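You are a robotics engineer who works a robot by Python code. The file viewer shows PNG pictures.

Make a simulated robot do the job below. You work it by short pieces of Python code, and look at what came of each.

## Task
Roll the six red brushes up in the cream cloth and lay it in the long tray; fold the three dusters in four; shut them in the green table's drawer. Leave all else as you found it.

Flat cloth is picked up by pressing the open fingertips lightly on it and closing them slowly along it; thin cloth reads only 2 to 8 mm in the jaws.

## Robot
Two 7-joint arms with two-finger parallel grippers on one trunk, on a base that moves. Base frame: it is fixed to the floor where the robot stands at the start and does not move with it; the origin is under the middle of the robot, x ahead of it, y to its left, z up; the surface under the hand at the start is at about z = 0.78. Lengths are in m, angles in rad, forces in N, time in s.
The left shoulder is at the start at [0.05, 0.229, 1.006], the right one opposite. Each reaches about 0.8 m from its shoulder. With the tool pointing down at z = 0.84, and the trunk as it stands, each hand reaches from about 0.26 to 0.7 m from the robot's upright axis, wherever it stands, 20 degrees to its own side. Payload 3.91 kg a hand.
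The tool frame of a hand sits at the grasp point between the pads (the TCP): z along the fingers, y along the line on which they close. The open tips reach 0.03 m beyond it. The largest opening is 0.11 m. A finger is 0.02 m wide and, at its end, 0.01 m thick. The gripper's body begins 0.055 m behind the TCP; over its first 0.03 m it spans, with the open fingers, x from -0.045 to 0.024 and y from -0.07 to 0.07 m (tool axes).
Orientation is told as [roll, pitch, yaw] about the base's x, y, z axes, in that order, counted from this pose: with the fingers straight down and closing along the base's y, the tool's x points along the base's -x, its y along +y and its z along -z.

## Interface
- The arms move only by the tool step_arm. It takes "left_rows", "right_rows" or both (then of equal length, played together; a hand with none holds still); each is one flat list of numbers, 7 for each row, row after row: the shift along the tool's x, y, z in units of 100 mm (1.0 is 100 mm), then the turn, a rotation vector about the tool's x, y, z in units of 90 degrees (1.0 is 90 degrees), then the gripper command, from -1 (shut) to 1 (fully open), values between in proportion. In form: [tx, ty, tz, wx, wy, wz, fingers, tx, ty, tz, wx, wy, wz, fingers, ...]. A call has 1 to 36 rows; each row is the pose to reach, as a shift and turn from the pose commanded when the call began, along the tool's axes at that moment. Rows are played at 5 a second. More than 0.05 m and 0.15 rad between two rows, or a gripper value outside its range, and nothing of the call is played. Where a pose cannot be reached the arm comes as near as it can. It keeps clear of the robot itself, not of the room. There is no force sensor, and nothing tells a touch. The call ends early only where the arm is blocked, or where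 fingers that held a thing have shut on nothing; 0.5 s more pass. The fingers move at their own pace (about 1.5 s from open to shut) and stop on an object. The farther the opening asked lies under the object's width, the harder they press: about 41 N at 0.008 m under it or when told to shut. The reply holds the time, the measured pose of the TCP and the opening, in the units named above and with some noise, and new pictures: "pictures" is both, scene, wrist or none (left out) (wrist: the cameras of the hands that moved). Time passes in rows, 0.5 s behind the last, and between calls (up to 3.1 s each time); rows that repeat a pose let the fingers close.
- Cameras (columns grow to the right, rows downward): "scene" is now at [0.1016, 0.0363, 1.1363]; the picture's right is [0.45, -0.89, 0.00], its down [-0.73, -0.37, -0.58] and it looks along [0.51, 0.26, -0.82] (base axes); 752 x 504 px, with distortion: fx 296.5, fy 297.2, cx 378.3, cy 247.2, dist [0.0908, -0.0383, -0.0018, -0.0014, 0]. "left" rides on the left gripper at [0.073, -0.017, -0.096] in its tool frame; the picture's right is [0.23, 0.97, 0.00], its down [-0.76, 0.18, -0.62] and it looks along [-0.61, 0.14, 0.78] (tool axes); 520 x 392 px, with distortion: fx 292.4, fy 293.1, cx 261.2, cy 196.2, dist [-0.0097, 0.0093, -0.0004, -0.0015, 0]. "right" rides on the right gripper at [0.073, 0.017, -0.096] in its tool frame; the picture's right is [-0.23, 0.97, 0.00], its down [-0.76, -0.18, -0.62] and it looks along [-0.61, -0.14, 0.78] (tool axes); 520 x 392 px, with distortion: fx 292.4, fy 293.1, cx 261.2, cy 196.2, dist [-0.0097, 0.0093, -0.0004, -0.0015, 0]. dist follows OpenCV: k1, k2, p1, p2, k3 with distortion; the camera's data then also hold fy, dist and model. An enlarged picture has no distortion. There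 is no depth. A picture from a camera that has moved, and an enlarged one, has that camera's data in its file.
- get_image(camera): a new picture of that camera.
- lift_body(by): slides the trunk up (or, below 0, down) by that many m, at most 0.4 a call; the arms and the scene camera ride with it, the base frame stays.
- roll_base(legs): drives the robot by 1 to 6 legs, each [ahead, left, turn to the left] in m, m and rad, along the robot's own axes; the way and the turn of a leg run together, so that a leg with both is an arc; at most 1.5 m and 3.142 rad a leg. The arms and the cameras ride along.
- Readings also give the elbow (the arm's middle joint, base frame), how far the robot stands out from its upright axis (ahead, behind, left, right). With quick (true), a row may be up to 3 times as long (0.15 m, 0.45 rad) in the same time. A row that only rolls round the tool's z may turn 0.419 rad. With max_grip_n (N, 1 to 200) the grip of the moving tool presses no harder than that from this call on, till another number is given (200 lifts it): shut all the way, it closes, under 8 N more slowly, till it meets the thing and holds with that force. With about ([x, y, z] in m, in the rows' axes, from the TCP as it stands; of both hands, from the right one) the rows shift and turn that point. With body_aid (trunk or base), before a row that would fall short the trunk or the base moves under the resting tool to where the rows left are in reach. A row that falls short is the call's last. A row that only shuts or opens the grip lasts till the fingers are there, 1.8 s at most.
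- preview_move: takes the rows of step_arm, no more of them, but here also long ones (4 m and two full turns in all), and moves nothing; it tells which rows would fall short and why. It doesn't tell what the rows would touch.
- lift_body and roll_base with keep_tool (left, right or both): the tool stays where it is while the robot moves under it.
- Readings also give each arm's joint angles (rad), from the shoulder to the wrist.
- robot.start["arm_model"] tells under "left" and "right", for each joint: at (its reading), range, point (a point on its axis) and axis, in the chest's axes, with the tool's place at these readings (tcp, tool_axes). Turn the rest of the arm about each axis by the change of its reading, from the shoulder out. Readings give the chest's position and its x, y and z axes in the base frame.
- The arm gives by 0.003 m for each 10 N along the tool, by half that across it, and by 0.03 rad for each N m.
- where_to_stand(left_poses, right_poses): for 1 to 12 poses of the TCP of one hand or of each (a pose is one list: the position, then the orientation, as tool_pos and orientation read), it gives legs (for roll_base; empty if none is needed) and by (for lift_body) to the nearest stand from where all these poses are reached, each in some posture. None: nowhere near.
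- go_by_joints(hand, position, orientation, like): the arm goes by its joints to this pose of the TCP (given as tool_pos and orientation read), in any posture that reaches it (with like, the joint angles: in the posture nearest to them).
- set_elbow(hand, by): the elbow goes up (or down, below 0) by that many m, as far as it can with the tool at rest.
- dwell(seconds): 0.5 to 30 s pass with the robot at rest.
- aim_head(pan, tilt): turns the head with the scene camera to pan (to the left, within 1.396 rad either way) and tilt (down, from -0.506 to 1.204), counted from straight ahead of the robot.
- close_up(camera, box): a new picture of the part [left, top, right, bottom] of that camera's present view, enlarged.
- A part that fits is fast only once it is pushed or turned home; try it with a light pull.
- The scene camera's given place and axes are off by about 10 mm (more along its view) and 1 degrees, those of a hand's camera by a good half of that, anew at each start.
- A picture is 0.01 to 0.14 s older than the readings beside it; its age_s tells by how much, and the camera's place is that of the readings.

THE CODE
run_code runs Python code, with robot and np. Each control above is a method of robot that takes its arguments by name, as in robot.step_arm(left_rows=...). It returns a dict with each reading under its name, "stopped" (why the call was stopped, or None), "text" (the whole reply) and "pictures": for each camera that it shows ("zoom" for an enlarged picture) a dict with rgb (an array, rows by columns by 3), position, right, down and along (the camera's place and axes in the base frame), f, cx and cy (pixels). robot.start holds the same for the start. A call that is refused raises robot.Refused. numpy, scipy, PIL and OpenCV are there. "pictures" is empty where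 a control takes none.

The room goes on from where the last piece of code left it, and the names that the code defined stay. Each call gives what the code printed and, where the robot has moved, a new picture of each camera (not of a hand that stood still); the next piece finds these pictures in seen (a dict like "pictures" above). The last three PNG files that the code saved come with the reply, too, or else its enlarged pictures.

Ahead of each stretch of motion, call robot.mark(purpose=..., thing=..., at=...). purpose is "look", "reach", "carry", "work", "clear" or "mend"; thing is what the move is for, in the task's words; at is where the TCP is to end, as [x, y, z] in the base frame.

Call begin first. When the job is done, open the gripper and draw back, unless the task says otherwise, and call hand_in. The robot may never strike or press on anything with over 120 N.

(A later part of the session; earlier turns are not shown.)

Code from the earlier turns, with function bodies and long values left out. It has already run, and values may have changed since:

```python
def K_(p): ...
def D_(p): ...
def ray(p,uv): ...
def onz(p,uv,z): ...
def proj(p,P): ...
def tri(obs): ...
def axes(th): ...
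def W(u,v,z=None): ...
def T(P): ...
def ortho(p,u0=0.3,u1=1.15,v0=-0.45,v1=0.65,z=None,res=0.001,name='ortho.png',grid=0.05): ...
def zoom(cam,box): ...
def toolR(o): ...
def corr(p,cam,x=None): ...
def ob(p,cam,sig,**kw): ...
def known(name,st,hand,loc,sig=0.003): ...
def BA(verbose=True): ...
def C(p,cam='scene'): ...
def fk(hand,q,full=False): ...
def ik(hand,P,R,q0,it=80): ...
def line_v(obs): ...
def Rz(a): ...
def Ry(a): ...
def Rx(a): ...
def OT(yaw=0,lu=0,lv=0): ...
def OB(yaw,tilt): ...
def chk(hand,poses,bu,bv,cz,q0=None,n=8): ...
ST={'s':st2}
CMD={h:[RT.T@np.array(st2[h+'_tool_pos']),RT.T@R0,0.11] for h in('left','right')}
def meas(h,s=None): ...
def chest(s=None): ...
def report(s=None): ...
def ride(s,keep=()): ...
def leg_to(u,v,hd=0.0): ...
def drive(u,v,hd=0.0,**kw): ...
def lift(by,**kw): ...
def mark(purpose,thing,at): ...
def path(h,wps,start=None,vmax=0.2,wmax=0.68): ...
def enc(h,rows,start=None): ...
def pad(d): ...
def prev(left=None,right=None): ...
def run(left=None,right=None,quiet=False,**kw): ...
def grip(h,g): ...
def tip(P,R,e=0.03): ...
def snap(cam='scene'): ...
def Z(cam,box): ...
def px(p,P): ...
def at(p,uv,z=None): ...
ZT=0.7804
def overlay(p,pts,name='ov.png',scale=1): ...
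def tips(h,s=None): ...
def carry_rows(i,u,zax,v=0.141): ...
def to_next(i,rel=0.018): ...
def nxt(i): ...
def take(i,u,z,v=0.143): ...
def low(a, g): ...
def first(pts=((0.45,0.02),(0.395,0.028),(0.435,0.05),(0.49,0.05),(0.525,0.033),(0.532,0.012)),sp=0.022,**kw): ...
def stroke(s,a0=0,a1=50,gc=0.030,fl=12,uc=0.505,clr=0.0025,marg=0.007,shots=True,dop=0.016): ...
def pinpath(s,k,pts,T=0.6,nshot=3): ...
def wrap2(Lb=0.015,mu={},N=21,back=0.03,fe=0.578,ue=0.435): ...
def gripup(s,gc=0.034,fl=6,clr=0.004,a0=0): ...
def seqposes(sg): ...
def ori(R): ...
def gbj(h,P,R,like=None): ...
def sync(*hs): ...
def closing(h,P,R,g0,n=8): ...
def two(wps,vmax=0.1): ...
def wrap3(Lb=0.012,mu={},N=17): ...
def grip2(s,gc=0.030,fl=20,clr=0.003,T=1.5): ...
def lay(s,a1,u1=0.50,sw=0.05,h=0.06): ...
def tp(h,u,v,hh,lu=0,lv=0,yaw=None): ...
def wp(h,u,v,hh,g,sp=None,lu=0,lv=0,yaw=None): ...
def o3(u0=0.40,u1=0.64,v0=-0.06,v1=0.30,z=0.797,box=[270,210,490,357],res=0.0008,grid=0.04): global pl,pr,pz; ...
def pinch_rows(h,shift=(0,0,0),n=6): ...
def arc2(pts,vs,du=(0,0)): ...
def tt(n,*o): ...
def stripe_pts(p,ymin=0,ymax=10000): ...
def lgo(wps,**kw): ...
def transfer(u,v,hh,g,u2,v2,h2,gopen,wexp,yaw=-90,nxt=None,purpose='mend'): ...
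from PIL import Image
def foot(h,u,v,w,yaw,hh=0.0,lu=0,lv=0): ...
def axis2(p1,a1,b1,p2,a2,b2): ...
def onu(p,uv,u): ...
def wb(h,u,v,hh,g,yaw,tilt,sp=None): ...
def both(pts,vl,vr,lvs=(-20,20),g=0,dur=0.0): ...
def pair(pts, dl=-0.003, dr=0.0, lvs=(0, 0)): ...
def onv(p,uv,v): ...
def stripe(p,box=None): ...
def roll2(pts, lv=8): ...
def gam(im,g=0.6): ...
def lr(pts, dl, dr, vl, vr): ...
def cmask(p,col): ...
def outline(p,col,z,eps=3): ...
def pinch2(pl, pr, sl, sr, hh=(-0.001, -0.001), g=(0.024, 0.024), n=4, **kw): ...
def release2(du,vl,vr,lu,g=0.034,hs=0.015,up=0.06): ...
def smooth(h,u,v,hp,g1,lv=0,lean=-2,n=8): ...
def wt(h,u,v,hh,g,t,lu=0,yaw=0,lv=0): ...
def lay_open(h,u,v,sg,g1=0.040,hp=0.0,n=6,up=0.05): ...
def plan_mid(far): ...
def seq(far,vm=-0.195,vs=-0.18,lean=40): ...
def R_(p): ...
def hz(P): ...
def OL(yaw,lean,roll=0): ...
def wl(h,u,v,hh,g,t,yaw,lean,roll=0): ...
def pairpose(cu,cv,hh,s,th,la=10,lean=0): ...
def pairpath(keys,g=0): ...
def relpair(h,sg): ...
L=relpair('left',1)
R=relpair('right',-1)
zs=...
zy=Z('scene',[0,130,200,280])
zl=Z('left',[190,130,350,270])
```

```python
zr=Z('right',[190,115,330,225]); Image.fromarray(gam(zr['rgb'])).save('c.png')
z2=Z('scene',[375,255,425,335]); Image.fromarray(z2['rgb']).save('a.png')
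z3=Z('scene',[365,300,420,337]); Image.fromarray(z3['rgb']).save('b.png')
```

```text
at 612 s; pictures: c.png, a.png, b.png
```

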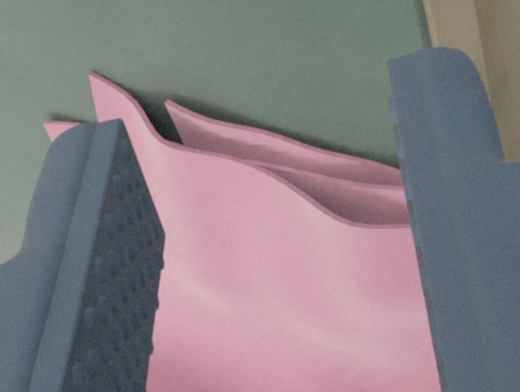

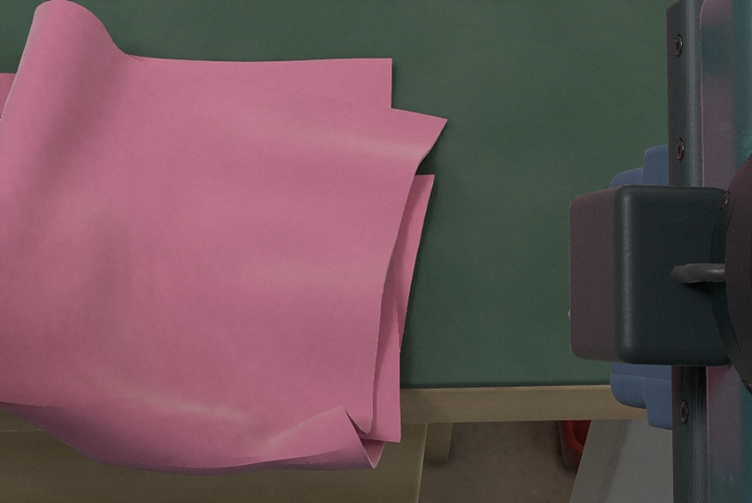

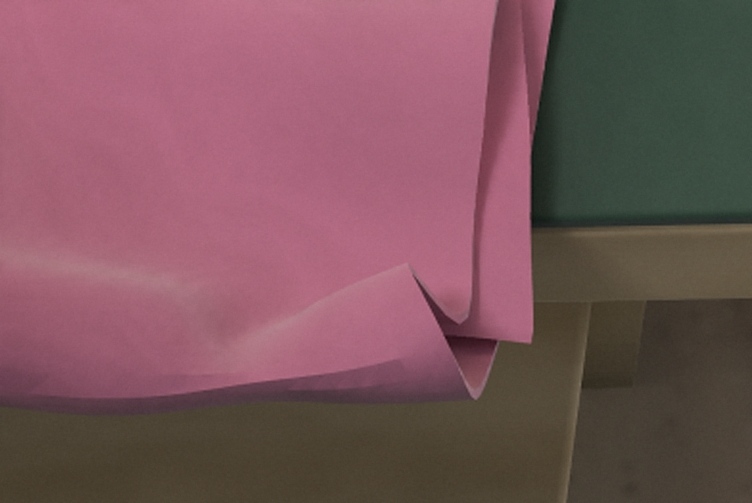

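```python
mark('reach','yellow duster',[0.46,0.526,ZT+0.03])
L=path('left',[wt('left',0.43,-0.05,0.085,0.036,1.2,yaw=-45,lu=14),wt('left',0.45,-0.08,0.085,0.036,1.2,yaw=0,lu=0)])
R=path('right',[wt('right',0.43,-0.33,0.085,0.036,1.2,yaw=45,lu=14),wt('right',0.45,-0.32,0.085,0.036,1.2,yaw=0,lu=0)])
if prev(L,R):
    run(L,R,quiet=True)
    drive(0.03,0.42)
    zs=Z('scene',[280,170,480,330]); Image.fromarray(zs['rgb']).save('a.png')
    pl=snap('left'); pr=snap('right')
    print(outline(pl,'yellow',ZT+0.001,2)); print(outline(pr,'yellow',ZT+0.001,2)); print(outline(zs,'yellow',ZT+0.001,3))
```

```text
12 rows: every row is in reach
left tcp [0.4553 0.541  0.8969] tip [0.4554 0.5409 0.8669] err mm [ 1.2  0.8 -1. ] deg [-0.  -0.1  0.2] w 0.035 q [ 1.54  0.65 -1.6   1.91  1.53 -1.54  1.26]
right tcp [0.4534 0.3003 0.8942] tip [0.4532 0.3002 0.8642] err mm [ 1.1  0.1 -0.3] deg [-0.1  0.4  0. ] w 0.036 q [ 1.42  0.64 -1.46  1.9   1.47 -1.64  1.25]
chest [0.0336 0.4245 1.1048] t 620.4
[((0, 0), [0.4457, 0.3763]), ((0, 182), [0.5927, 0.3334]), ((24, 198), [0.6076, 0.349]), ((57, 228), [0.6422, 0.3709]), ((144, 241), [0.6415, 0.4557]), ((153, 230), [0.6227, 0.4648]), ((161, 227), [0.6165, 0.4726]), ((181, 180), [0.5536, 0.4885]), ((190, 150), [0.5217, 0.4938]), ((202, 147), [0.5167, 0.503]), ((207, 129), [0.5001, 0.5052]), ((214, 119), [0.4907, 0.5094]), ((229, 119), [0.4881, 0.5204]), ((235, 123), [0.4903, 0.5254]), ((236, 133), [0.4983, 0.5276]), ((217, 250), [0.6379, 0.5317]), ((221, 254), [0.6433, 0.5369]), ((230, 255), [0.6427, 0.5466]), ((256, 206), [0.5677, 0.559]), ((285, 90), [0.4575, 0.5555]), ((285, 81), [0.4515, 0.5538]), ((205, 60), [0.4507, 0.4982]), ((122, 26), [0.4428, 0.4455]), ((85, 14), [0.4413, 0.424]), ((45, 5), [0.4421, 0.4014])]
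[((519, 21), [0.4445, 0.4645]), ((481, 25), [0.4412, 0.4429]), ((426, 36), [0.4395, 0.411]), ((314, 77), [0.4478, 0.3397]), ((246, 98), [0.4508, 0.2909]), ((245, 106), [0.4562, 0.2886]), ((292, 210), [0.5617, 0.3043]), ((305, 217), [0.5732, 0.3147]), ((311, 216), [0.5732, 0.3205]), ((298, 132), [0.4853, 0.3225]), ((316, 127), [0.4844, 0.3364]), ((323, 132), [0.4897, 0.3411]), ((332, 158), [0.5143, 0.3456]), ((341, 159), [0.5169, 0.3526]), ((346, 163), [0.5217, 0.3564]), ((381, 251), [0.639, 0.3852]), ((386, 252), [0.6419, 0.3904]), ((394, 264), [0.6641, 0.3992]), ((519, 243), [0.6584, 0.5214])]
[((224, 101), [0.7113, 0.5308]), ((221, 111), [0.7, 0.5322]), ((227, 113), [0.6976, 0.5275]), ((224, 118), [0.6921, 0.5293]), ((228, 119), [0.6909, 0.5262]), ((232, 147), [0.6607, 0.521]), ((229, 157), [0.6504, 0.5224]), ((223, 159), [0.6485, 0.5265]), ((228, 172), [0.6353, 0.5219]), ((226, 181), [0.6265, 0.5226]), ((220, 185), [0.6227, 0.5264]), ((225, 197), [0.6111, 0.5221]), ((220, 217), [0.5926, 0.5239]), ((192, 219), [0.5915, 0.5426]), ((198, 240), [0.5726, 0.5367]), ((199, 290), [0.5309, 0.5319]), ((195, 310), [0.5153, 0.5329]), ((189, 314), [0.5123, 0.5363]), ((174, 312), [0.5141, 0.5457]), ((164, 287), [0.534, 0.5543]), ((152, 400), [0.4517, 0.551]), ((233, 396), [0.4529, 0.5048]), ((338, 407), [0.4438, 0.4446]), ((393, 408), [0.4422, 0.4135]), ((602, 386), [0.4529, 0.2933]), ((577, 309), [0.5082, 0.2985]), ((559, 313), [0.5055, 0.3099]), ((551, 307), [0.5102, 0.3141]), ((546, 282), [0.5298, 0.3144]), ((547, 235), [0.5689, 0.3081]), ((535, 228), [0.5752, 0.3151]), ((513, 230), [0.574, 0.3297]), ((506, 216), [0.5866, 0.3329]), ((468, 194), [0.6078, 0.3563]), ((368, 95), [0.7138, 0.4224]), ((289, 104), [0.7059, 0.4817])]
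at 620 s; pictures: scene, right, left, a.png
```

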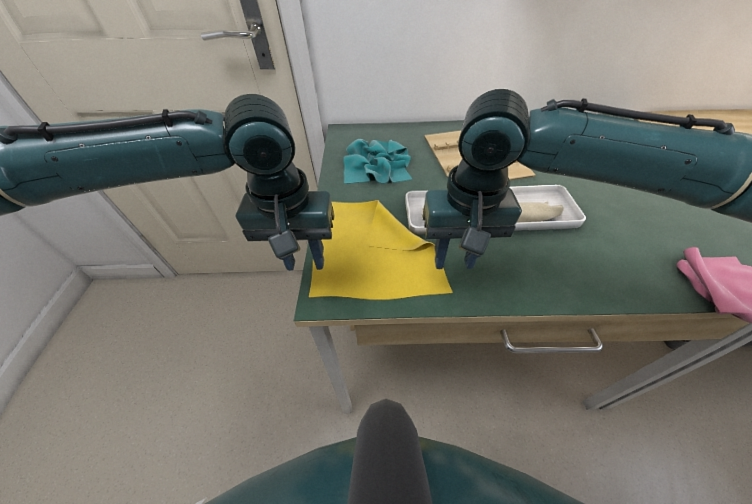

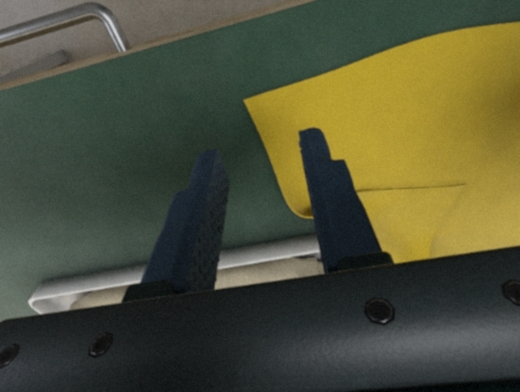

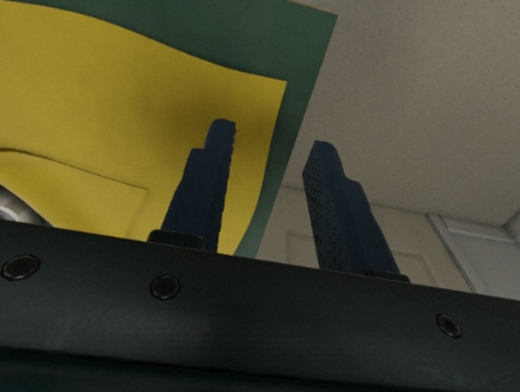

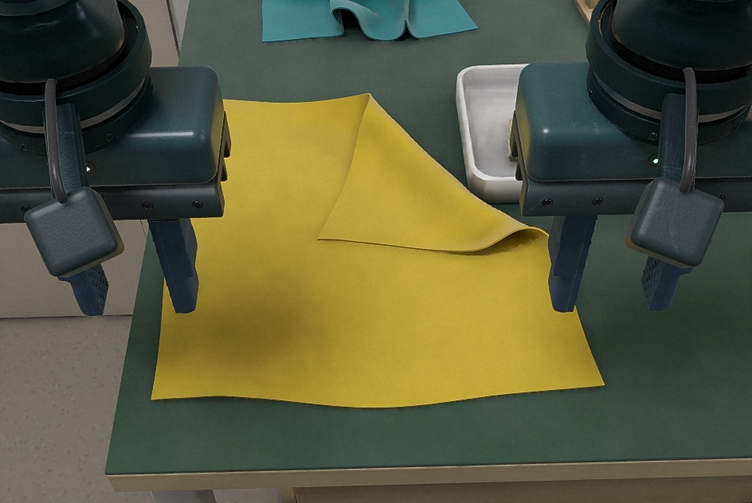

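```python
mark('reach','yellow duster',[0.461,0.525,ZT+0.03])
L=path('left',[wt('left',0.461,0.525,0.02,0.036,0.7),wt('left',0.461,0.525,-0.003,0.036,0.8)])
R=path('right',[wt('right',0.463,0.3175,0.02,0.036,0.7),wt('right',0.463,0.3175,-0.003,0.036,0.8)])
run(L,R)
Image.fromarray(np.hstack([Z('left',[150,40,410,240])['rgb'],Z('right',[130,40,390,240])['rgb']])).save('b.png')
```

```text
left tcp [0.4624 0.5251 0.8133] tip [0.4626 0.525  0.7833] err mm [1.4 0.1 3.4] deg [-0.1 -0.2  0.3] w 0.035 q [ 1.39  0.57 -1.67  1.8   1.37 -1.41  1.27]
right tcp [0.4632 0.3171 0.8095] tip [0.4631 0.317  0.7795] err mm [ 0.2 -0.4  3.1] deg [-0.2  0.3  0. ] w 0.036 q [ 1.28  0.56 -1.54  1.77  1.31 -1.5   1.21]
chest [0.0326 0.4241 1.1052] t 622.2
at 622 s; pictures: scene, right, left, b.png
```

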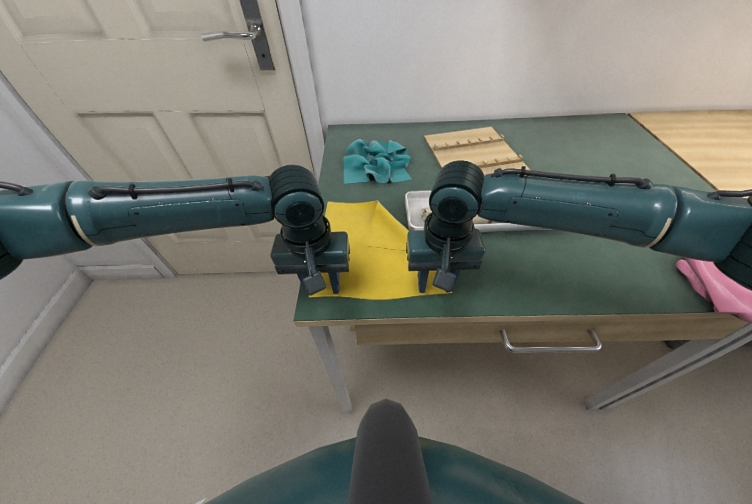

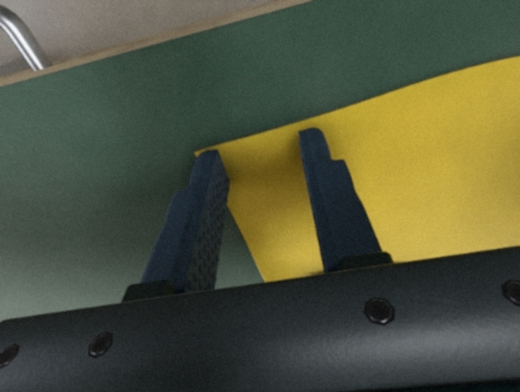

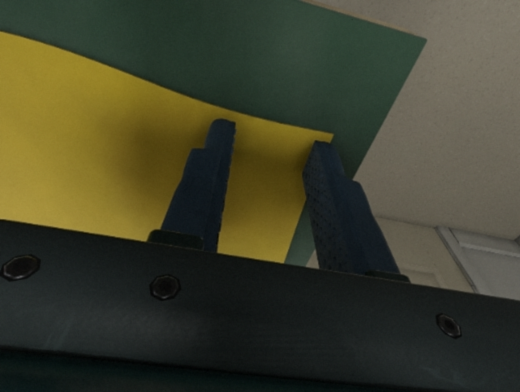

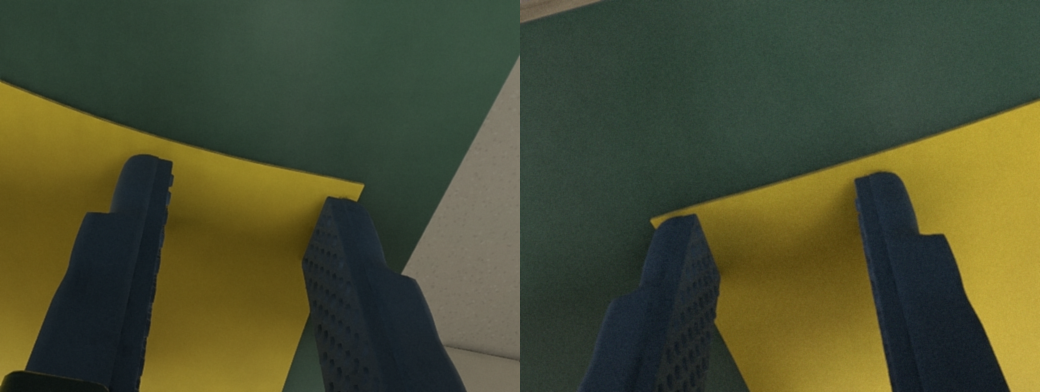

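```python
mark('reach','yellow duster',[0.461,0.509,ZT+0.03])
run(pinch_rows('left',(0,-0.016,0),6),pinch_rows('right',(0,0.016,0),6),quiet=True)
w=(ST['s']['left_grip_width'],ST['s']['right_grip_width']); print(w)
if min(w)>0.001:
    mark('work','yellow duster',[0.465,0.509,ZT+0.08])
    L=path('left',[wt('left',0.466,0.510,0.05,0,0.8)]); R=path('right',[wt('right',0.468,0.333,0.05,0,0.8)])
    run(L,R)
```

```text
(0.002, 0.0024)
left tcp [0.4662 0.51   0.8614] tip [0.4662 0.51   0.8314] err mm [ 0.2  0.  -1.5] deg [0. 0. 0.] w 0.002 q [ 1.48  0.54 -1.62  1.8   1.47 -1.49  1.28]
right tcp [0.4681 0.3325 0.8583] tip [0.4678 0.3324 0.8283] err mm [ 0.1 -0.5 -1.1] deg [-0.1  0.6 -0.1] w 0.002 q [ 1.37  0.52 -1.5   1.78  1.4  -1.59  1.24]
chest [0.0339 0.424  1.1039] t 625.8
at 626 s; pictures: scene, right, left
```

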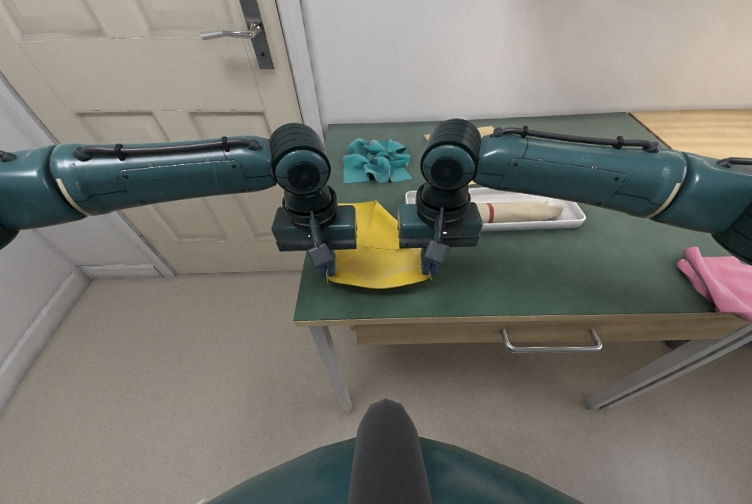

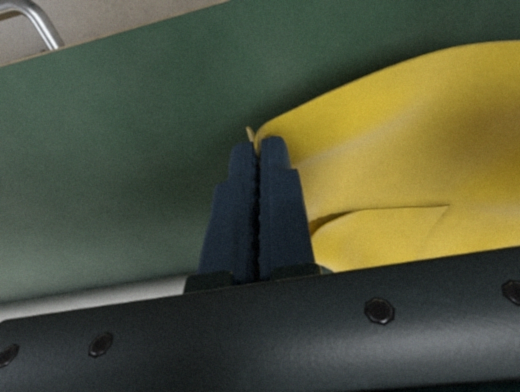

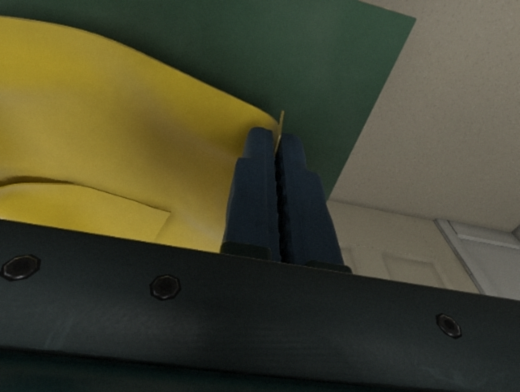

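```python
mark('work','yellow duster',[0.42,0.51,ZT+0.31])
def two(keys,vl,vr,g=0):
    return (path('left',[wt('left',u,vl,hh,g,t,lu=lu) for u,hh,lu,t in keys]),path('right',[wt('right',u+0.002,vr,hh,g,t,lu=lu) for u,hh,lu,t in keys]))
L,R=two([(0.465,0.17,-14,0.9),(0.42,0.285,-22,0.9)],0.512,0.331)
if prev(L,R):
    run(L,R)
    zs=Z('scene',[250,120,510,340]); Image.fromarray(gam(zs['rgb'],0.8)).save('a.png')
```

```text
9 rows: every row is in reach
left tcp [0.4313 0.5119 1.0941] tip [0.4201 0.5119 1.0663] err mm [ 0.1 -0.1 -1.6] deg [ 0.1 -0.1  0.1] w 0.002 q [ 1.95  0.45 -1.57  1.52  2.27 -1.9   1.2 ]
right tcp [0.4347 0.3302 1.0915] tip [0.4232 0.3303 1.0638] err mm [ 1.5 -0.8 -0.7] deg [0.1 0.5 0. ] w 0.002 q [ 1.99  0.43 -1.64  1.49  2.3  -1.88  1.14]
chest [0.0341 0.424  1.1039] t 628.2
at 629 s; pictures: scene, right, left, a.png
```

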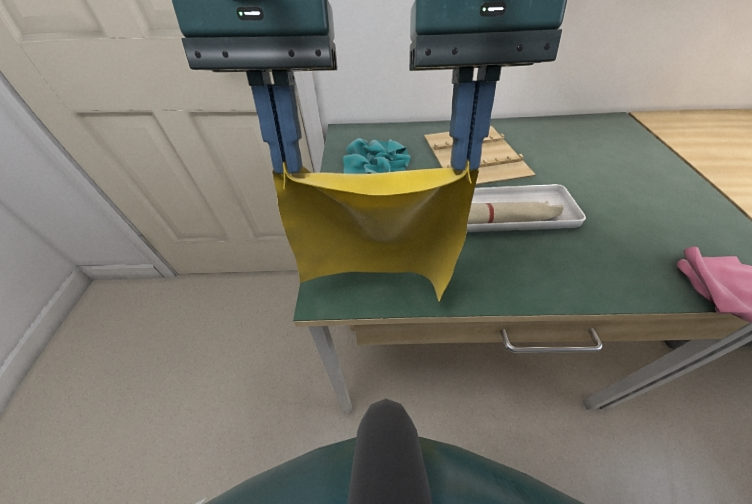

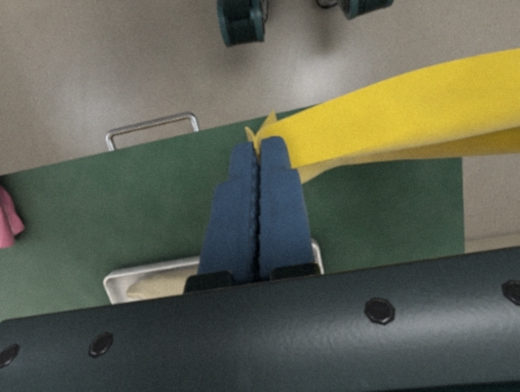

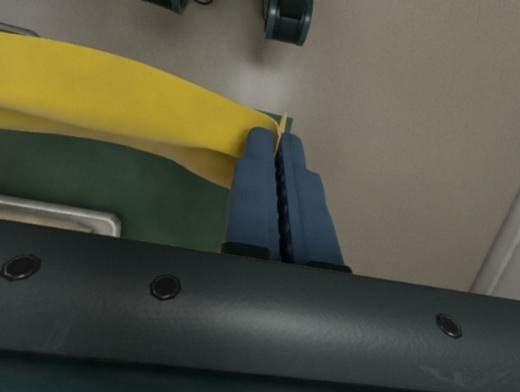

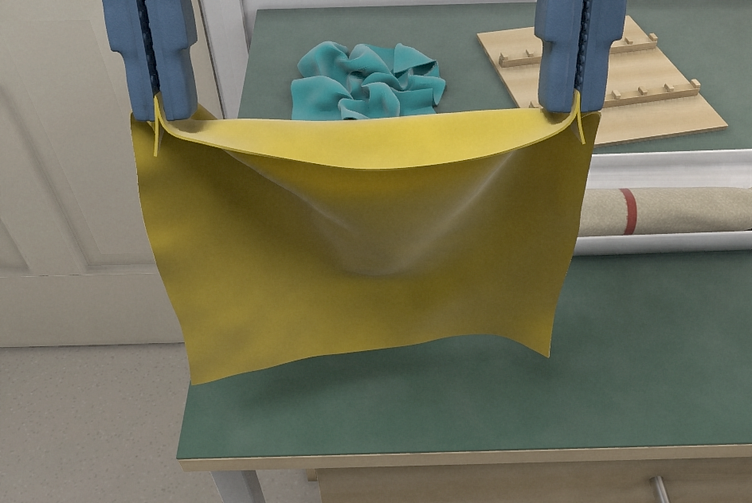

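```python
mark('work','yellow duster',[0.55,0.51,ZT+0.19])
L,R=two([(0.365,0.275,-15,0.7),(0.362,0.23,-15,0.7),(0.43,0.205,-20,0.7),(0.50,0.175,-24,0.7),(0.545,0.158,-24,0.7)],0.512,0.331)
if prev(L,R):
    run(L,R)
    zs=Z('scene',[280,150,480,330]); Image.fromarray(gam(zs['rgb'],0.8)).save('a.png')
    print(outline(zs,'yellow',ZT+0.001,3))
```

```text
18 rows: every row is in reach
left tcp [0.5578 0.513  0.9677] tip [0.5457 0.5129 0.9402] err mm [ 0.6  1.  -0.6] deg [ 0.  -0.3  0.2] w 0.002 q [ 1.7   0.2  -1.72  0.9   2.02 -1.87  0.74]
right tcp [0.5601 0.3303 0.963 ] tip [0.5477 0.3304 0.9357] err mm [ 0.9 -0.7 -1.8] deg [ 0.1  0.5 -0.1] w 0.002 q [ 1.71  0.15 -1.76  0.83  2.05 -1.87  0.69]
chest [0.0337 0.4239 1.1046] t 633.9
[((547, 110), [0.7467, 0.2657]), ((541, 117), [0.7373, 0.2724]), ((527, 118), [0.7365, 0.2847]), ((521, 106), [0.7532, 0.2875]), ((518, 121), [0.7328, 0.293]), ((508, 130), [0.7212, 0.3031]), ((504, 126), [0.7266, 0.3058]), ((515, 119), [0.7356, 0.2952]), ((505, 119), [0.736, 0.3038]), ((496, 113), [0.7445, 0.3105]), ((236, 122), [0.7418, 0.5368]), ((231, 115), [0.7516, 0.5421]), ((223, 129), [0.7328, 0.5473]), ((236, 125), [0.7377, 0.5365]), ((263, 135), [0.7234, 0.5122]), ((263, 139), [0.7181, 0.5119]), ((215, 131), [0.7304, 0.5539]), ((207, 122), [0.7429, 0.5622]), ((205, 109), [0.761, 0.5659]), ((201, 109), [0.7612, 0.5694]), ((200, 126), [0.7377, 0.5677]), ((186, 124), [0.7409, 0.5802]), ((178, 113), [0.7564, 0.5891]), ((172, 149), [0.7084, 0.588]), ((170, 214), [0.6309, 0.5791]), ((182, 349), [0.5007, 0.5532]), ((169, 419), [0.446, 0.5546]), ((269, 412), [0.4492, 0.491]), ((391, 413), [0.446, 0.413]), ((424, 408), [0.449, 0.3918]), ((489, 408), [0.4477, 0.3503]), ((575, 416), [0.4401, 0.2967]), ((558, 353), [0.4889, 0.2993]), ((560, 243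), [0.5889, 0.281]), ((551, 120), [0.7329, 0.2645])]
at 634 s; pictures: scene, right, left, a.png
```

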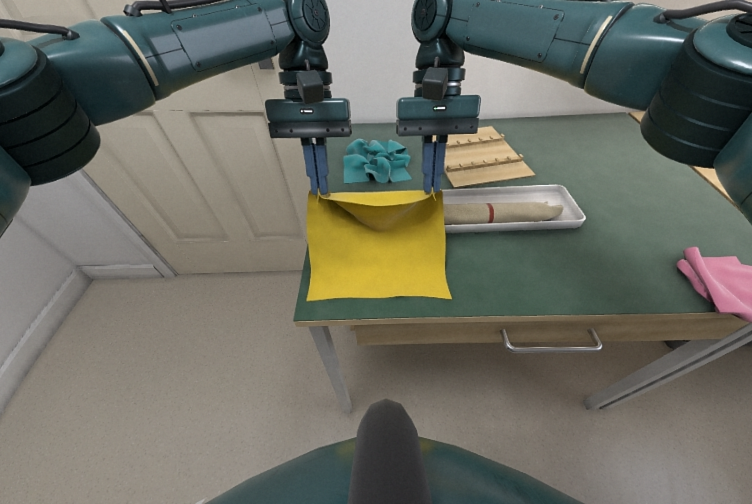

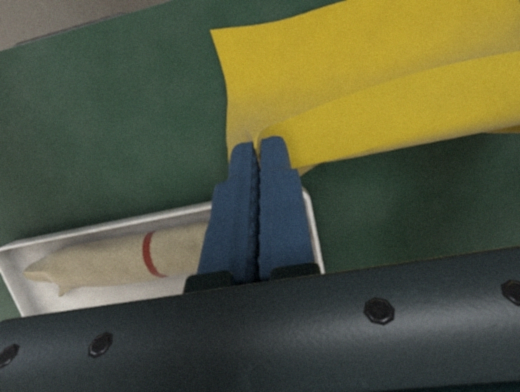

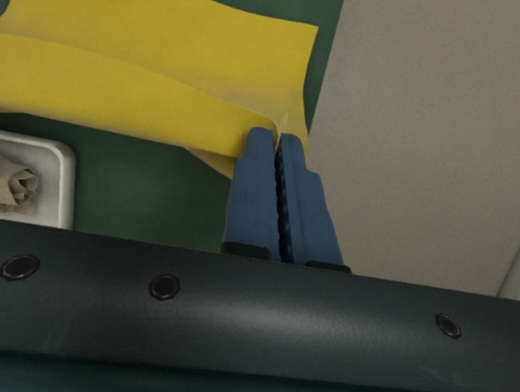

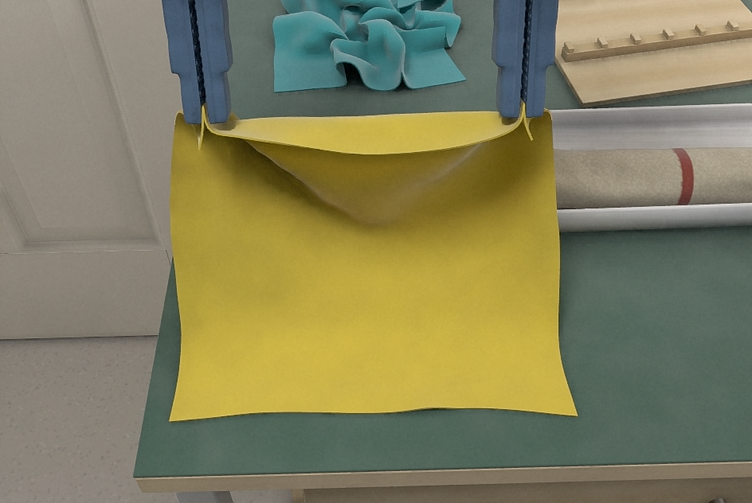

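```python
mark('work','yellow duster',[0.478,0.512,ZT+0.045])
keys=[(0.548,0.122,-22,0.6),(0.522,0.090,-17,0.5),(0.496,0.056,-9,0.5),(0.479,0.012,-1,0.7)]
L=path('left',[wt('left',u,0.5125,hh,0,t,lu=lu) for u,hh,lu,t in keys])
R=path('right',[wt('right',u-0.004*min(1,i/2),0.331+0.004*i/3,hh,0,t,lu=lu) for i,(u,hh,lu,t) in enumerate(keys)])
if prev(L,R):
    run(L,R)
    zs=Z('scene',[290,215,470,325]); Image.fromarray(gam(zs['rgb'],0.8)).save('a.png')
    ortho(zs,0.40,0.62,0.26,0.59,res=0.0004,name='c.png')
```

```text
12 rows: every row is in reach
left tcp [0.4803 0.5125 0.8233] tip [0.4798 0.5124 0.7933] err mm [ 0.8  0.  -1.6] deg [-0.2 -0.1  0.3] w 0.002 q [ 1.59  0.48 -1.88  1.71  1.56 -1.27  1.24]
right tcp [0.4755 0.3346 0.8201] tip [0.4747 0.3345 0.7901] err mm [-0.1 -0.4 -1.3] deg [-0.1  0.5 -0.1] w 0.002 q [ 1.64  0.44 -1.96  1.7   1.61 -1.22  1.23]
chest [0.0338 0.4239 1.1045] t 637.0
at 637 s; pictures: scene, right, left, a.png, c.png
```

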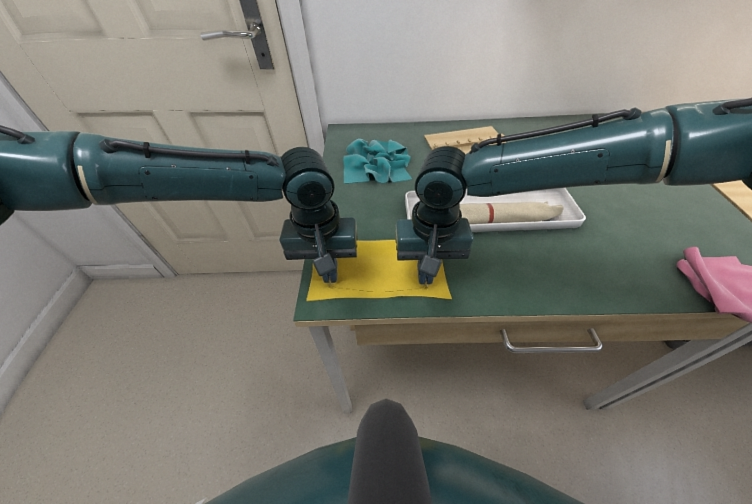

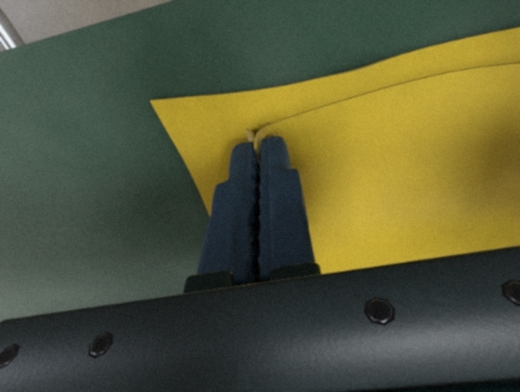

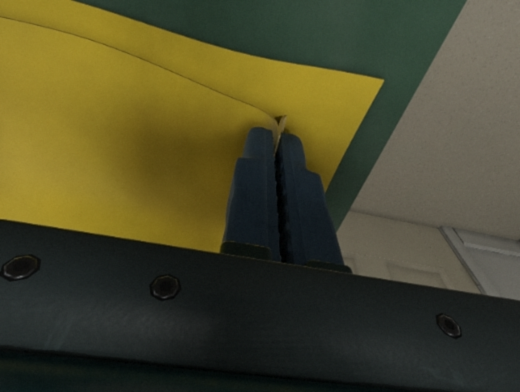

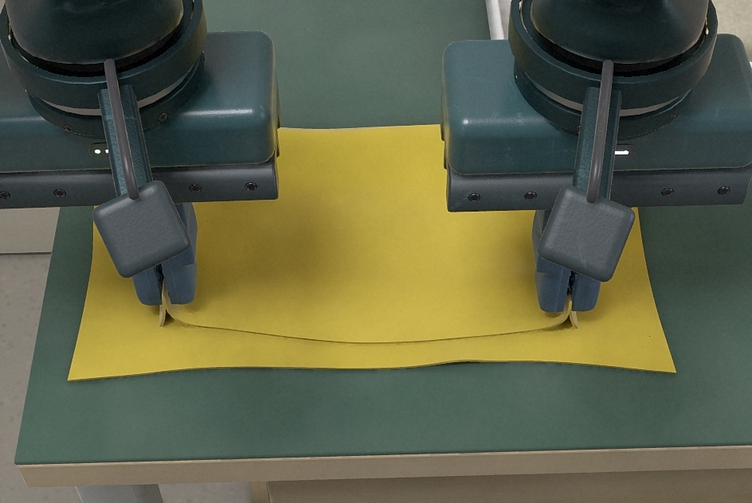

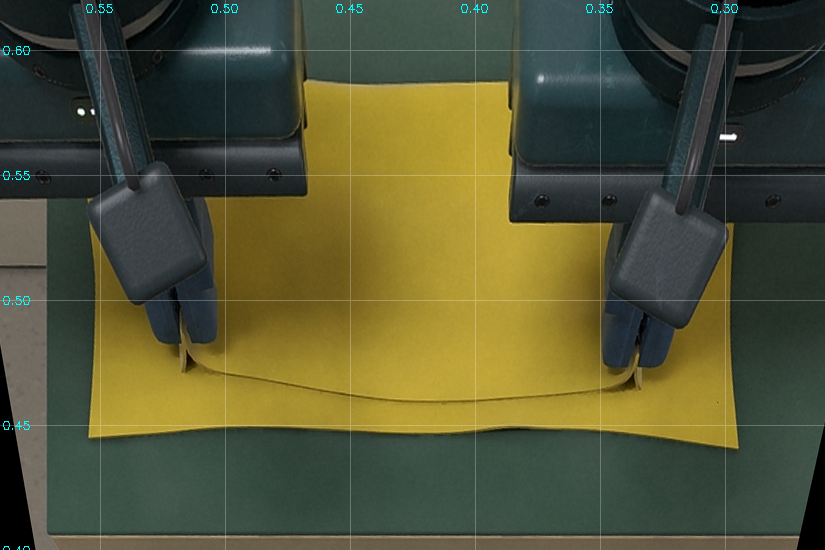

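```python
mark('work','yellow duster',[0.478,0.532,ZT+0.03])
L=lay_open('left',0.478,0.5125,+1); R=lay_open('right',0.474,0.335,-1)
L+= [L[-1]]; R+=[R[-1]]
run(L,R,quiet=True)
mark('reach','yellow duster',[0.555,0.56,ZT+0.10])
L=path('left',[wt('left',0.478,0.5325,0.02,0.040,0.4),wt('left',0.51,0.575,0.07,0.036,1.2,yaw=-42),wt('left',0.555,0.565,0.07,0.036,1.5,yaw=-98,lu=-2)])
R=path('right',[wt('right',0.474,0.315,0.02,0.040,0.4),wt('right',0.44,0.29,0.06,0.036,1.5,lu=10),wt('right',0.43,0.30,0.06,0.036,1.2,lu=18)])
if prev(L,R):
    run(L,R)
    zs=Z('scene',[290,215,470,325]); Image.fromarray(gam(zs['rgb'],0.8)).save('a.png')
    ortho(zs,0.40,0.62,0.26,0.59,res=0.0004,name='c.png')
    print(outline(zs,'yellow',ZT+0.001,2))
```

```text
16 rows: every row is in reach
left tcp [0.5569 0.5656 0.8826] tip [0.5561 0.5655 0.8526] err mm [ 0.9  0.6 -0.3] deg [-0.2 -0.3  0.1] w 0.0371 q [ 1.65  0.52 -1.79  1.44  1.69 -1.42 -0.8 ]
right tcp [0.4207 0.2999 0.8672] tip [0.4298 0.2999 0.8386] err mm [-0.  -0.1 -0.7] deg [-0.   0.4  0.2] w 0.0367 q [ 1.78  0.65 -2.01  2.22  1.19 -1.23  1.65]
chest [0.0338 0.4238 1.1049] t 643.0
[((675, 369), [0.442, 0.295]), ((667, 351), [0.451, 0.2968]), ((659, 319), [0.4674, 0.2974]), ((655, 320), [0.4669, 0.2993]), ((640, 341), [0.4564, 0.3076]), ((623, 346), [0.4541, 0.3153]), ((615, 344), [0.4552, 0.3186]), ((610, 338), [0.4583, 0.3203]), ((606, 317), [0.4692, 0.3205]), ((580, 316), [0.4701, 0.3318]), ((578, 292), [0.4829, 0.331]), ((584, 282), [0.4882, 0.3276]), ((582, 256), [0.5027, 0.3266]), ((575, 253), [0.5045, 0.3296]), ((573, 247), [0.508, 0.3301]), ((579, 227), [0.5194, 0.3258]), ((577, 211), [0.529, 0.3255]), ((569, 207), [0.5315, 0.3289]), ((568, 182), [0.5469, 0.3275]), ((575, 163), [0.5587, 0.3225]), ((582, 159), [0.5612, 0.3188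]), ((586, 138), [0.5748, 0.315]), ((602, 124), [0.5839, 0.3058]), ((566, 127), [0.5825, 0.324]), ((491, 125), [0.5853, 0.3613]), ((350, 133), [0.5825, 0.432]), ((291, 133), [0.5835, 0.4616]), ((201, 126), [0.59, 0.5071]), ((99, 126), [0.5919, 0.5587]), ((95, 130), [0.5892, 0.5604]), ((91, 162), [0.5679, 0.5598]), ((92, 199), [0.5444, 0.5564]), ((89, 202), [0.5426, 0.5576]), ((91, 211), [0.537, 0.5559]), ((87, 237), [0.5215, 0.5559]), ((89, 246), [0.5162, 0.5543]), ((74, 328), [0.4711, 0.5552]), ((78, 339), [0.4653, 0.5527]), ((69, 381), [0.4442, 0.5538]), ((211, 368), [0.4487, 0.4933]), ((392, 369), [0.4458, 0.4156]), ((460, 361), [0.4488, 0.3863]), ((556, 362), [0.447, 0.3452]), ((673, 373), [0.44, 0.2962])]
at 643 s; pictures: scene, right, left, a.png, c.png
```

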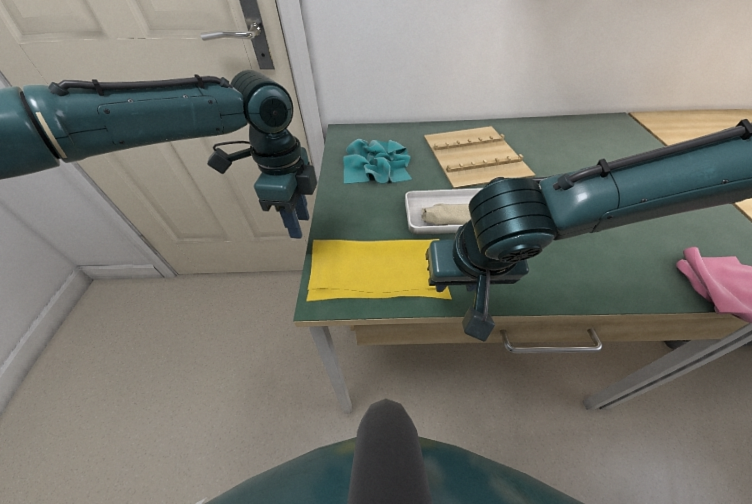

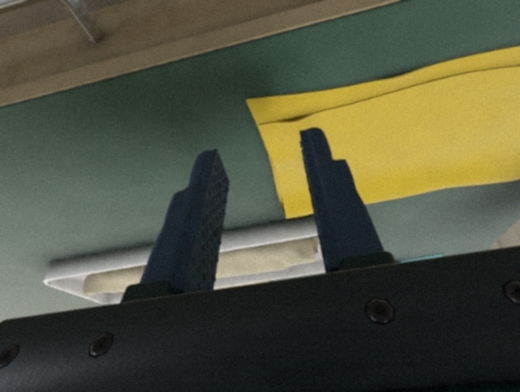

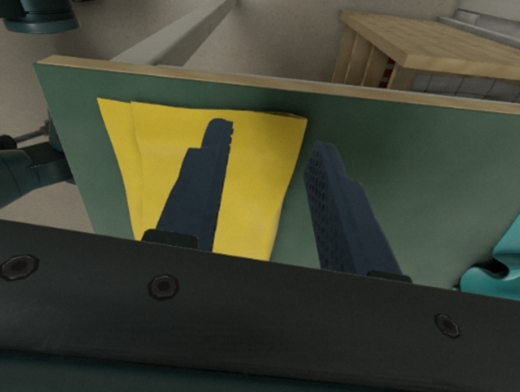

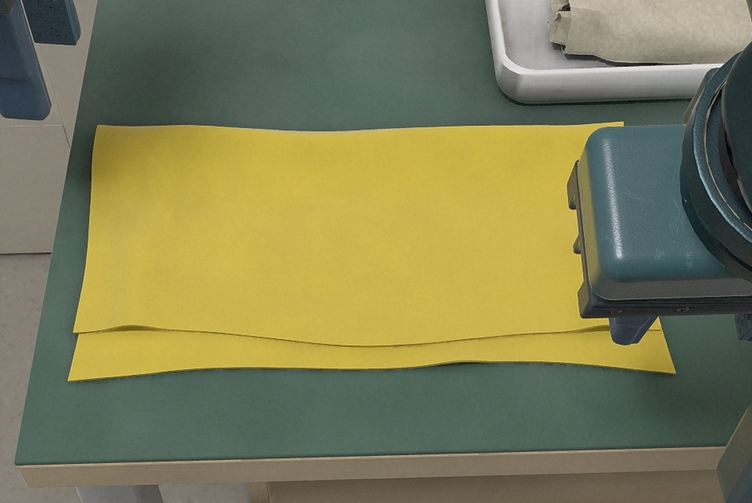

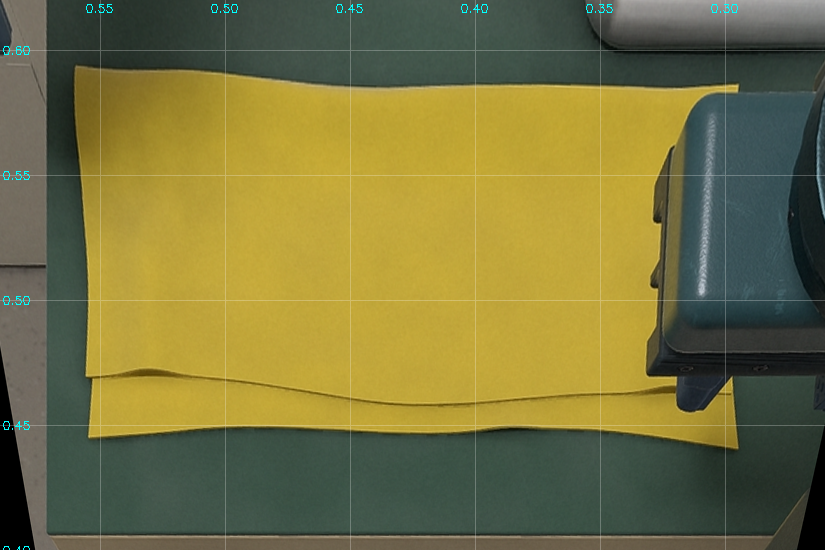

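```python
mark('reach','yellow duster',[0.572,0.4255,ZT+0.03])
L=path('left',[wt('left',0.588,0.48,0.045,0.036,1.4,yaw=-150,lu=-3),wt('left',0.571,0.4255,0.016,0.036,0.9,yaw=-180,lu=-3),wt('left',0.571,0.4255,-0.002,0.036,0.8,yaw=-180,lu=-3)])
R=path('right',[wt('right',0.44,0.36,0.045,0.036,1.2,lu=21),wt('right',0.4612,0.4255,0.016,0.036,1.1,lu=22),wt('right',0.4612,0.4255,0.0005,0.036,0.8,lu=22)])
if prev(L,R):
    run(L,R)
    Image.fromarray(np.hstack([gam(Z('left',[150,40,410,240])['rgb']),Z('right',[130,40,390,240])['rgb']])).save('b.png')
```

```text
16 rows: every row is in reach
left tcp [0.5735 0.4256 0.8134] tip [0.572  0.4256 0.7834] err mm [0.9 0.1 2.5] deg [-0.1 -0.2  0.1] w 0.0354 q [ 1.47  0.07 -1.76  0.99  1.64 -1.38 -2.21]
right tcp [0.4491 0.4253 0.8114] tip [0.4603 0.4253 0.7836] err mm [-0.8 -0.2  3.7] deg [ 0.   0.2 -0.2] w 0.0367 q [ 1.61  0.19 -2.    1.87  1.08 -1.23  1.83]
chest [0.0327 0.4239 1.1038] t 646.6
at 647 s; pictures: scene, right, left, b.png
```

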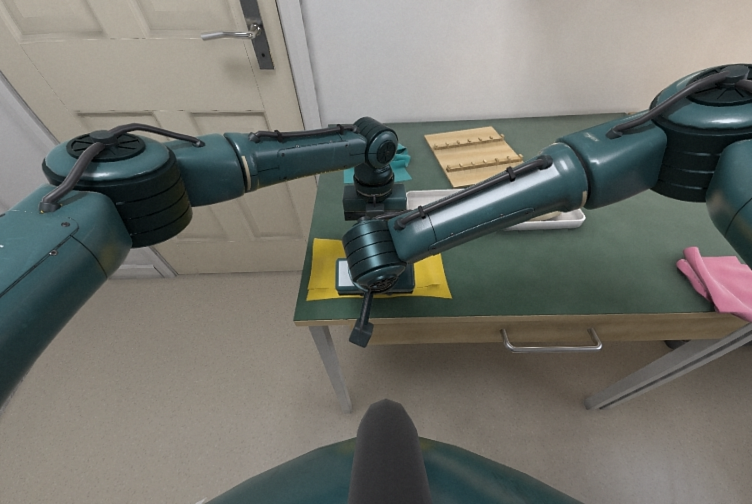

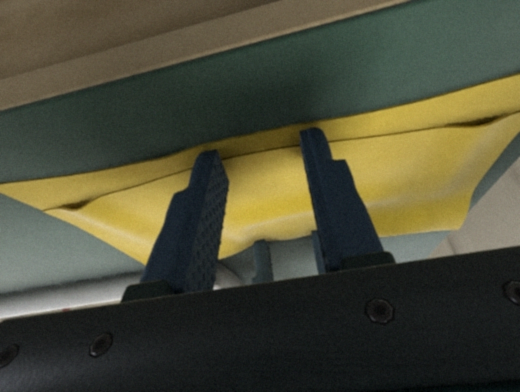

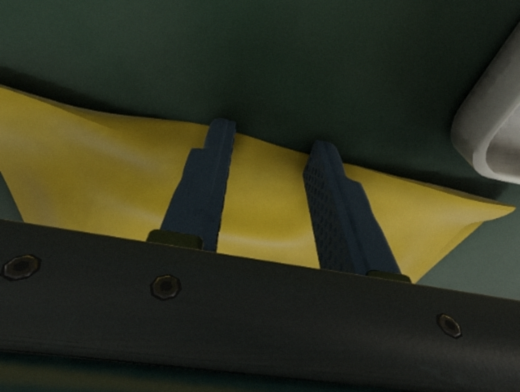

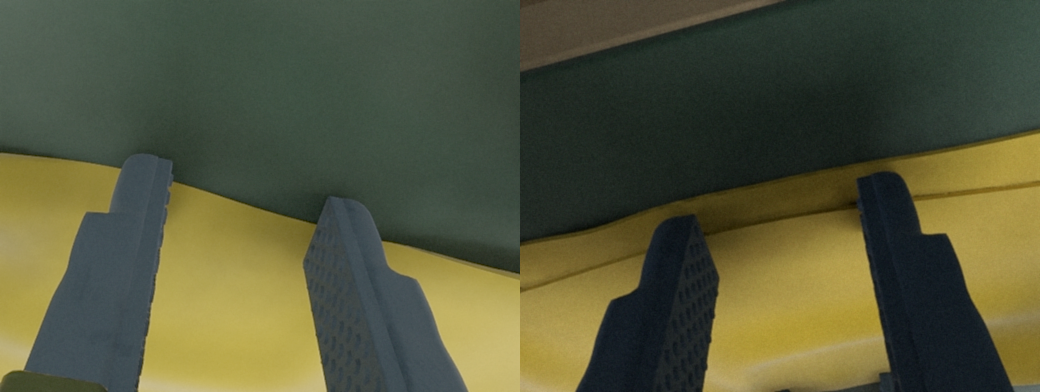

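```python
run(pinch_rows('left',(0,0.0006,-0.0003),6),pinch_rows('right',(0,0.0006,-0.0003),6),quiet=True)
w=(ST['s']['left_grip_width'],ST['s']['right_grip_width']); print(w)
if min(w)>0.001:
    mark('work','yellow duster',[0.571,0.426,ZT+0.06])
    L=path('left',[wt('left',0.571,0.426,0.03,0,0.8,yaw=-180,lu=-5)])
    R=path('right',[wt('right',0.4605,0.426,0.033,0,0.8,lu=17)])
    run(L,R)
Image.fromarray(np.hstack([gam(Z('left',[130,40,430,280])['rgb']),gam(Z('right',[110,40,410,280])['rgb'])])).save('b.png')
```

```text
!! clock: 648.1
left_tool_pos: [0.464, 0.5419, 0.8136]
left_orientation: [0.005, -0.045, -2.915]
left_grip_width: 0.0231
left_joint angles: [1.47, 0.065, -1.763, 0.991, 1.635, -1.374, -2.208]
left_elbow: [0.2391, 0.7219, 1.068]
right_tool_pos: [0.3427, 0.5157, 0.8116]
right_orientation: [0.0, -0.382, 0.223]
right_grip_width: 0.0228
right_joint angles: [1.611, 0.192, -1.991, 1.871, 1.08, -1.236, 1.829]
right_elbow: [0.3449, 0.234, 1.1079]
left joints allow a turn about the tool's z of: [0.698, -5.236]
right joints allow a turn about the tool's z of: [2.269, -5.061]
trunk travel left (down, up): [-0.324, 0.179]
robot x, y, heading: [-0.0615, 0.4238, 0.218]
stands out: [0.65, 0.3, 0.3, 0.33]
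chest position: [-0.0627, 0.4206, 1.1034]
chest axes: [[0.9766, 0.2151, 0.0006], [-0.2151, 0.9766, 0.0001], [-0.0006, -0.0002, 1.0]]
head pan, tilt: [-0.002, 0.852]
stopped in row 2 (right hand): the held thing left the tool; the commanded pose is now the measured one
Traceback (most recent call last):
  File "code264", line 1, in <module>
    run(pinch_rows('left',(0,0.0006,-0.0003),6),pinch_rows('right',(0,0.0006,-0.0003),6),quiet=True)
    ~~~^^^^^^^^^^^^^^^^^^^^^^^^^^^^^^^^^^^^^^^^^^^^^^^^^^^^^^^^^^^^^^^^^^^^^^^^^^^^^^^^^^^^^^^^^^^^^
  File "code14", line 73, in run
    raise RuntimeError('stopped')
RuntimeError: stopped
at 648 s; pictures: scene, right, left
```

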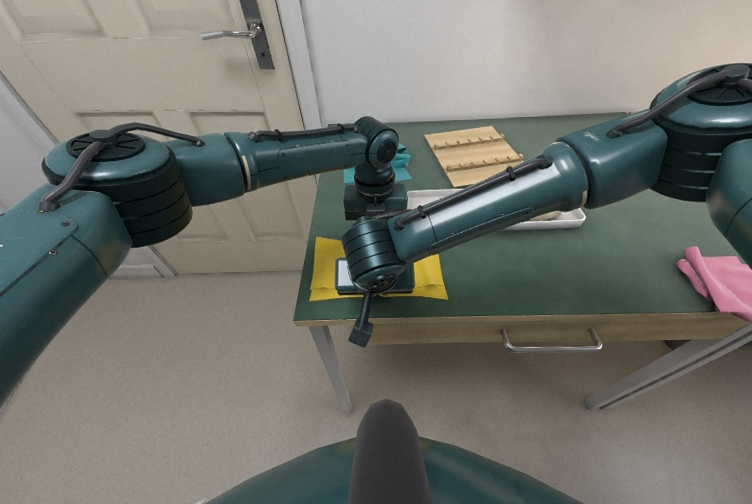

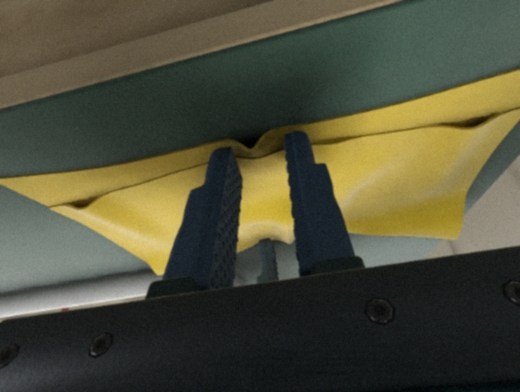

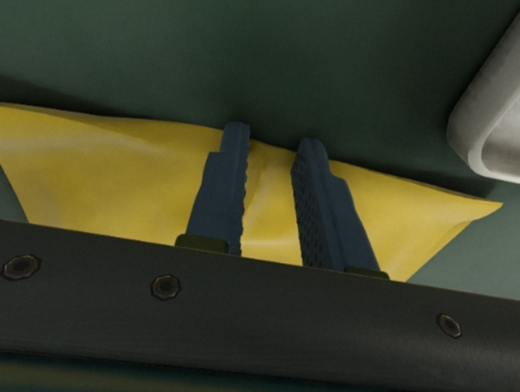

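```python
def finish_pinch(h,g0,dz=-0.003,sh=(0,0.0006,0),n=4):
    P,R,_=CMD[h]; sh=np.array(sh,float)
    rows=[(P+[0,0,dz],R,g0)]
    rows+=[(P+[0,0,dz]+sh*(i+1)/n,R,g0*(1-(i+1)/n)) for i in range(n)]
    return rows+[rows[-1]]*2
run(finish_pinch('left',0.023,-0.0028),finish_pinch('right',0.023,-0.0035))
w=(ST['s']['left_grip_width'],ST['s']['right_grip_width']); print(w)
if min(w)>0.001:
    mark('work','yellow duster',[0.571,0.426,ZT+0.06])
    L=path('left',[wt('left',0.571,0.426,0.03,0,0.8,yaw=-180,lu=-5)])
    R=path('right',[wt('right',0.4605,0.426,0.033,0,0.8,lu=17)])
    run(L,R)
Image.fromarray(np.hstack([gam(Z('left',[130,40,430,280])['rgb']),gam(Z('right',[110,40,410,280])['rgb'])])).save('b.png')
```

```text
left tcp [0.5727 0.4237 0.8136] tip [0.5713 0.4236 0.7836] err mm [-1.  -0.9  2.8] deg [0.1 0.2 0.1] w 0.0017 q [ 1.47  0.06 -1.76  0.99  1.63 -1.38 -2.21]
right tcp [0.4505 0.4261 0.8114] tip [0.4618 0.426  0.7836] err mm [ 0.8 -0.2  3.3] deg [-0.1 -0.4 -0. ] w 0.0024 q [ 1.61  0.19 -1.99  1.87  1.07 -1.24  1.83]
chest [0.0328 0.4239 1.1036] t 650.6
(0.0017, 0.0024)
left tcp [0.5732 0.426  0.8423] tip [0.5705 0.426  0.8124] err mm [-0.5  0.  -0.5] deg [-0.  -0.  -0.1] w 0.0017 q [ 1.5   0.07 -1.72  0.98  1.67 -1.46 -2.23]
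right tcp [0.4521 0.426  0.8407] tip [0.4608 0.4259 0.812 ] err mm [ 0.3 -0.  -0.4] deg [-0.1  0.1  0. ] w 0.002 q [ 1.65  0.22 -1.92  1.85  1.25 -1.26  1.7 ]
chest [0.0338 0.424  1.1036] t 652.1
at 652 s; pictures: scene, right, left, b.png
```

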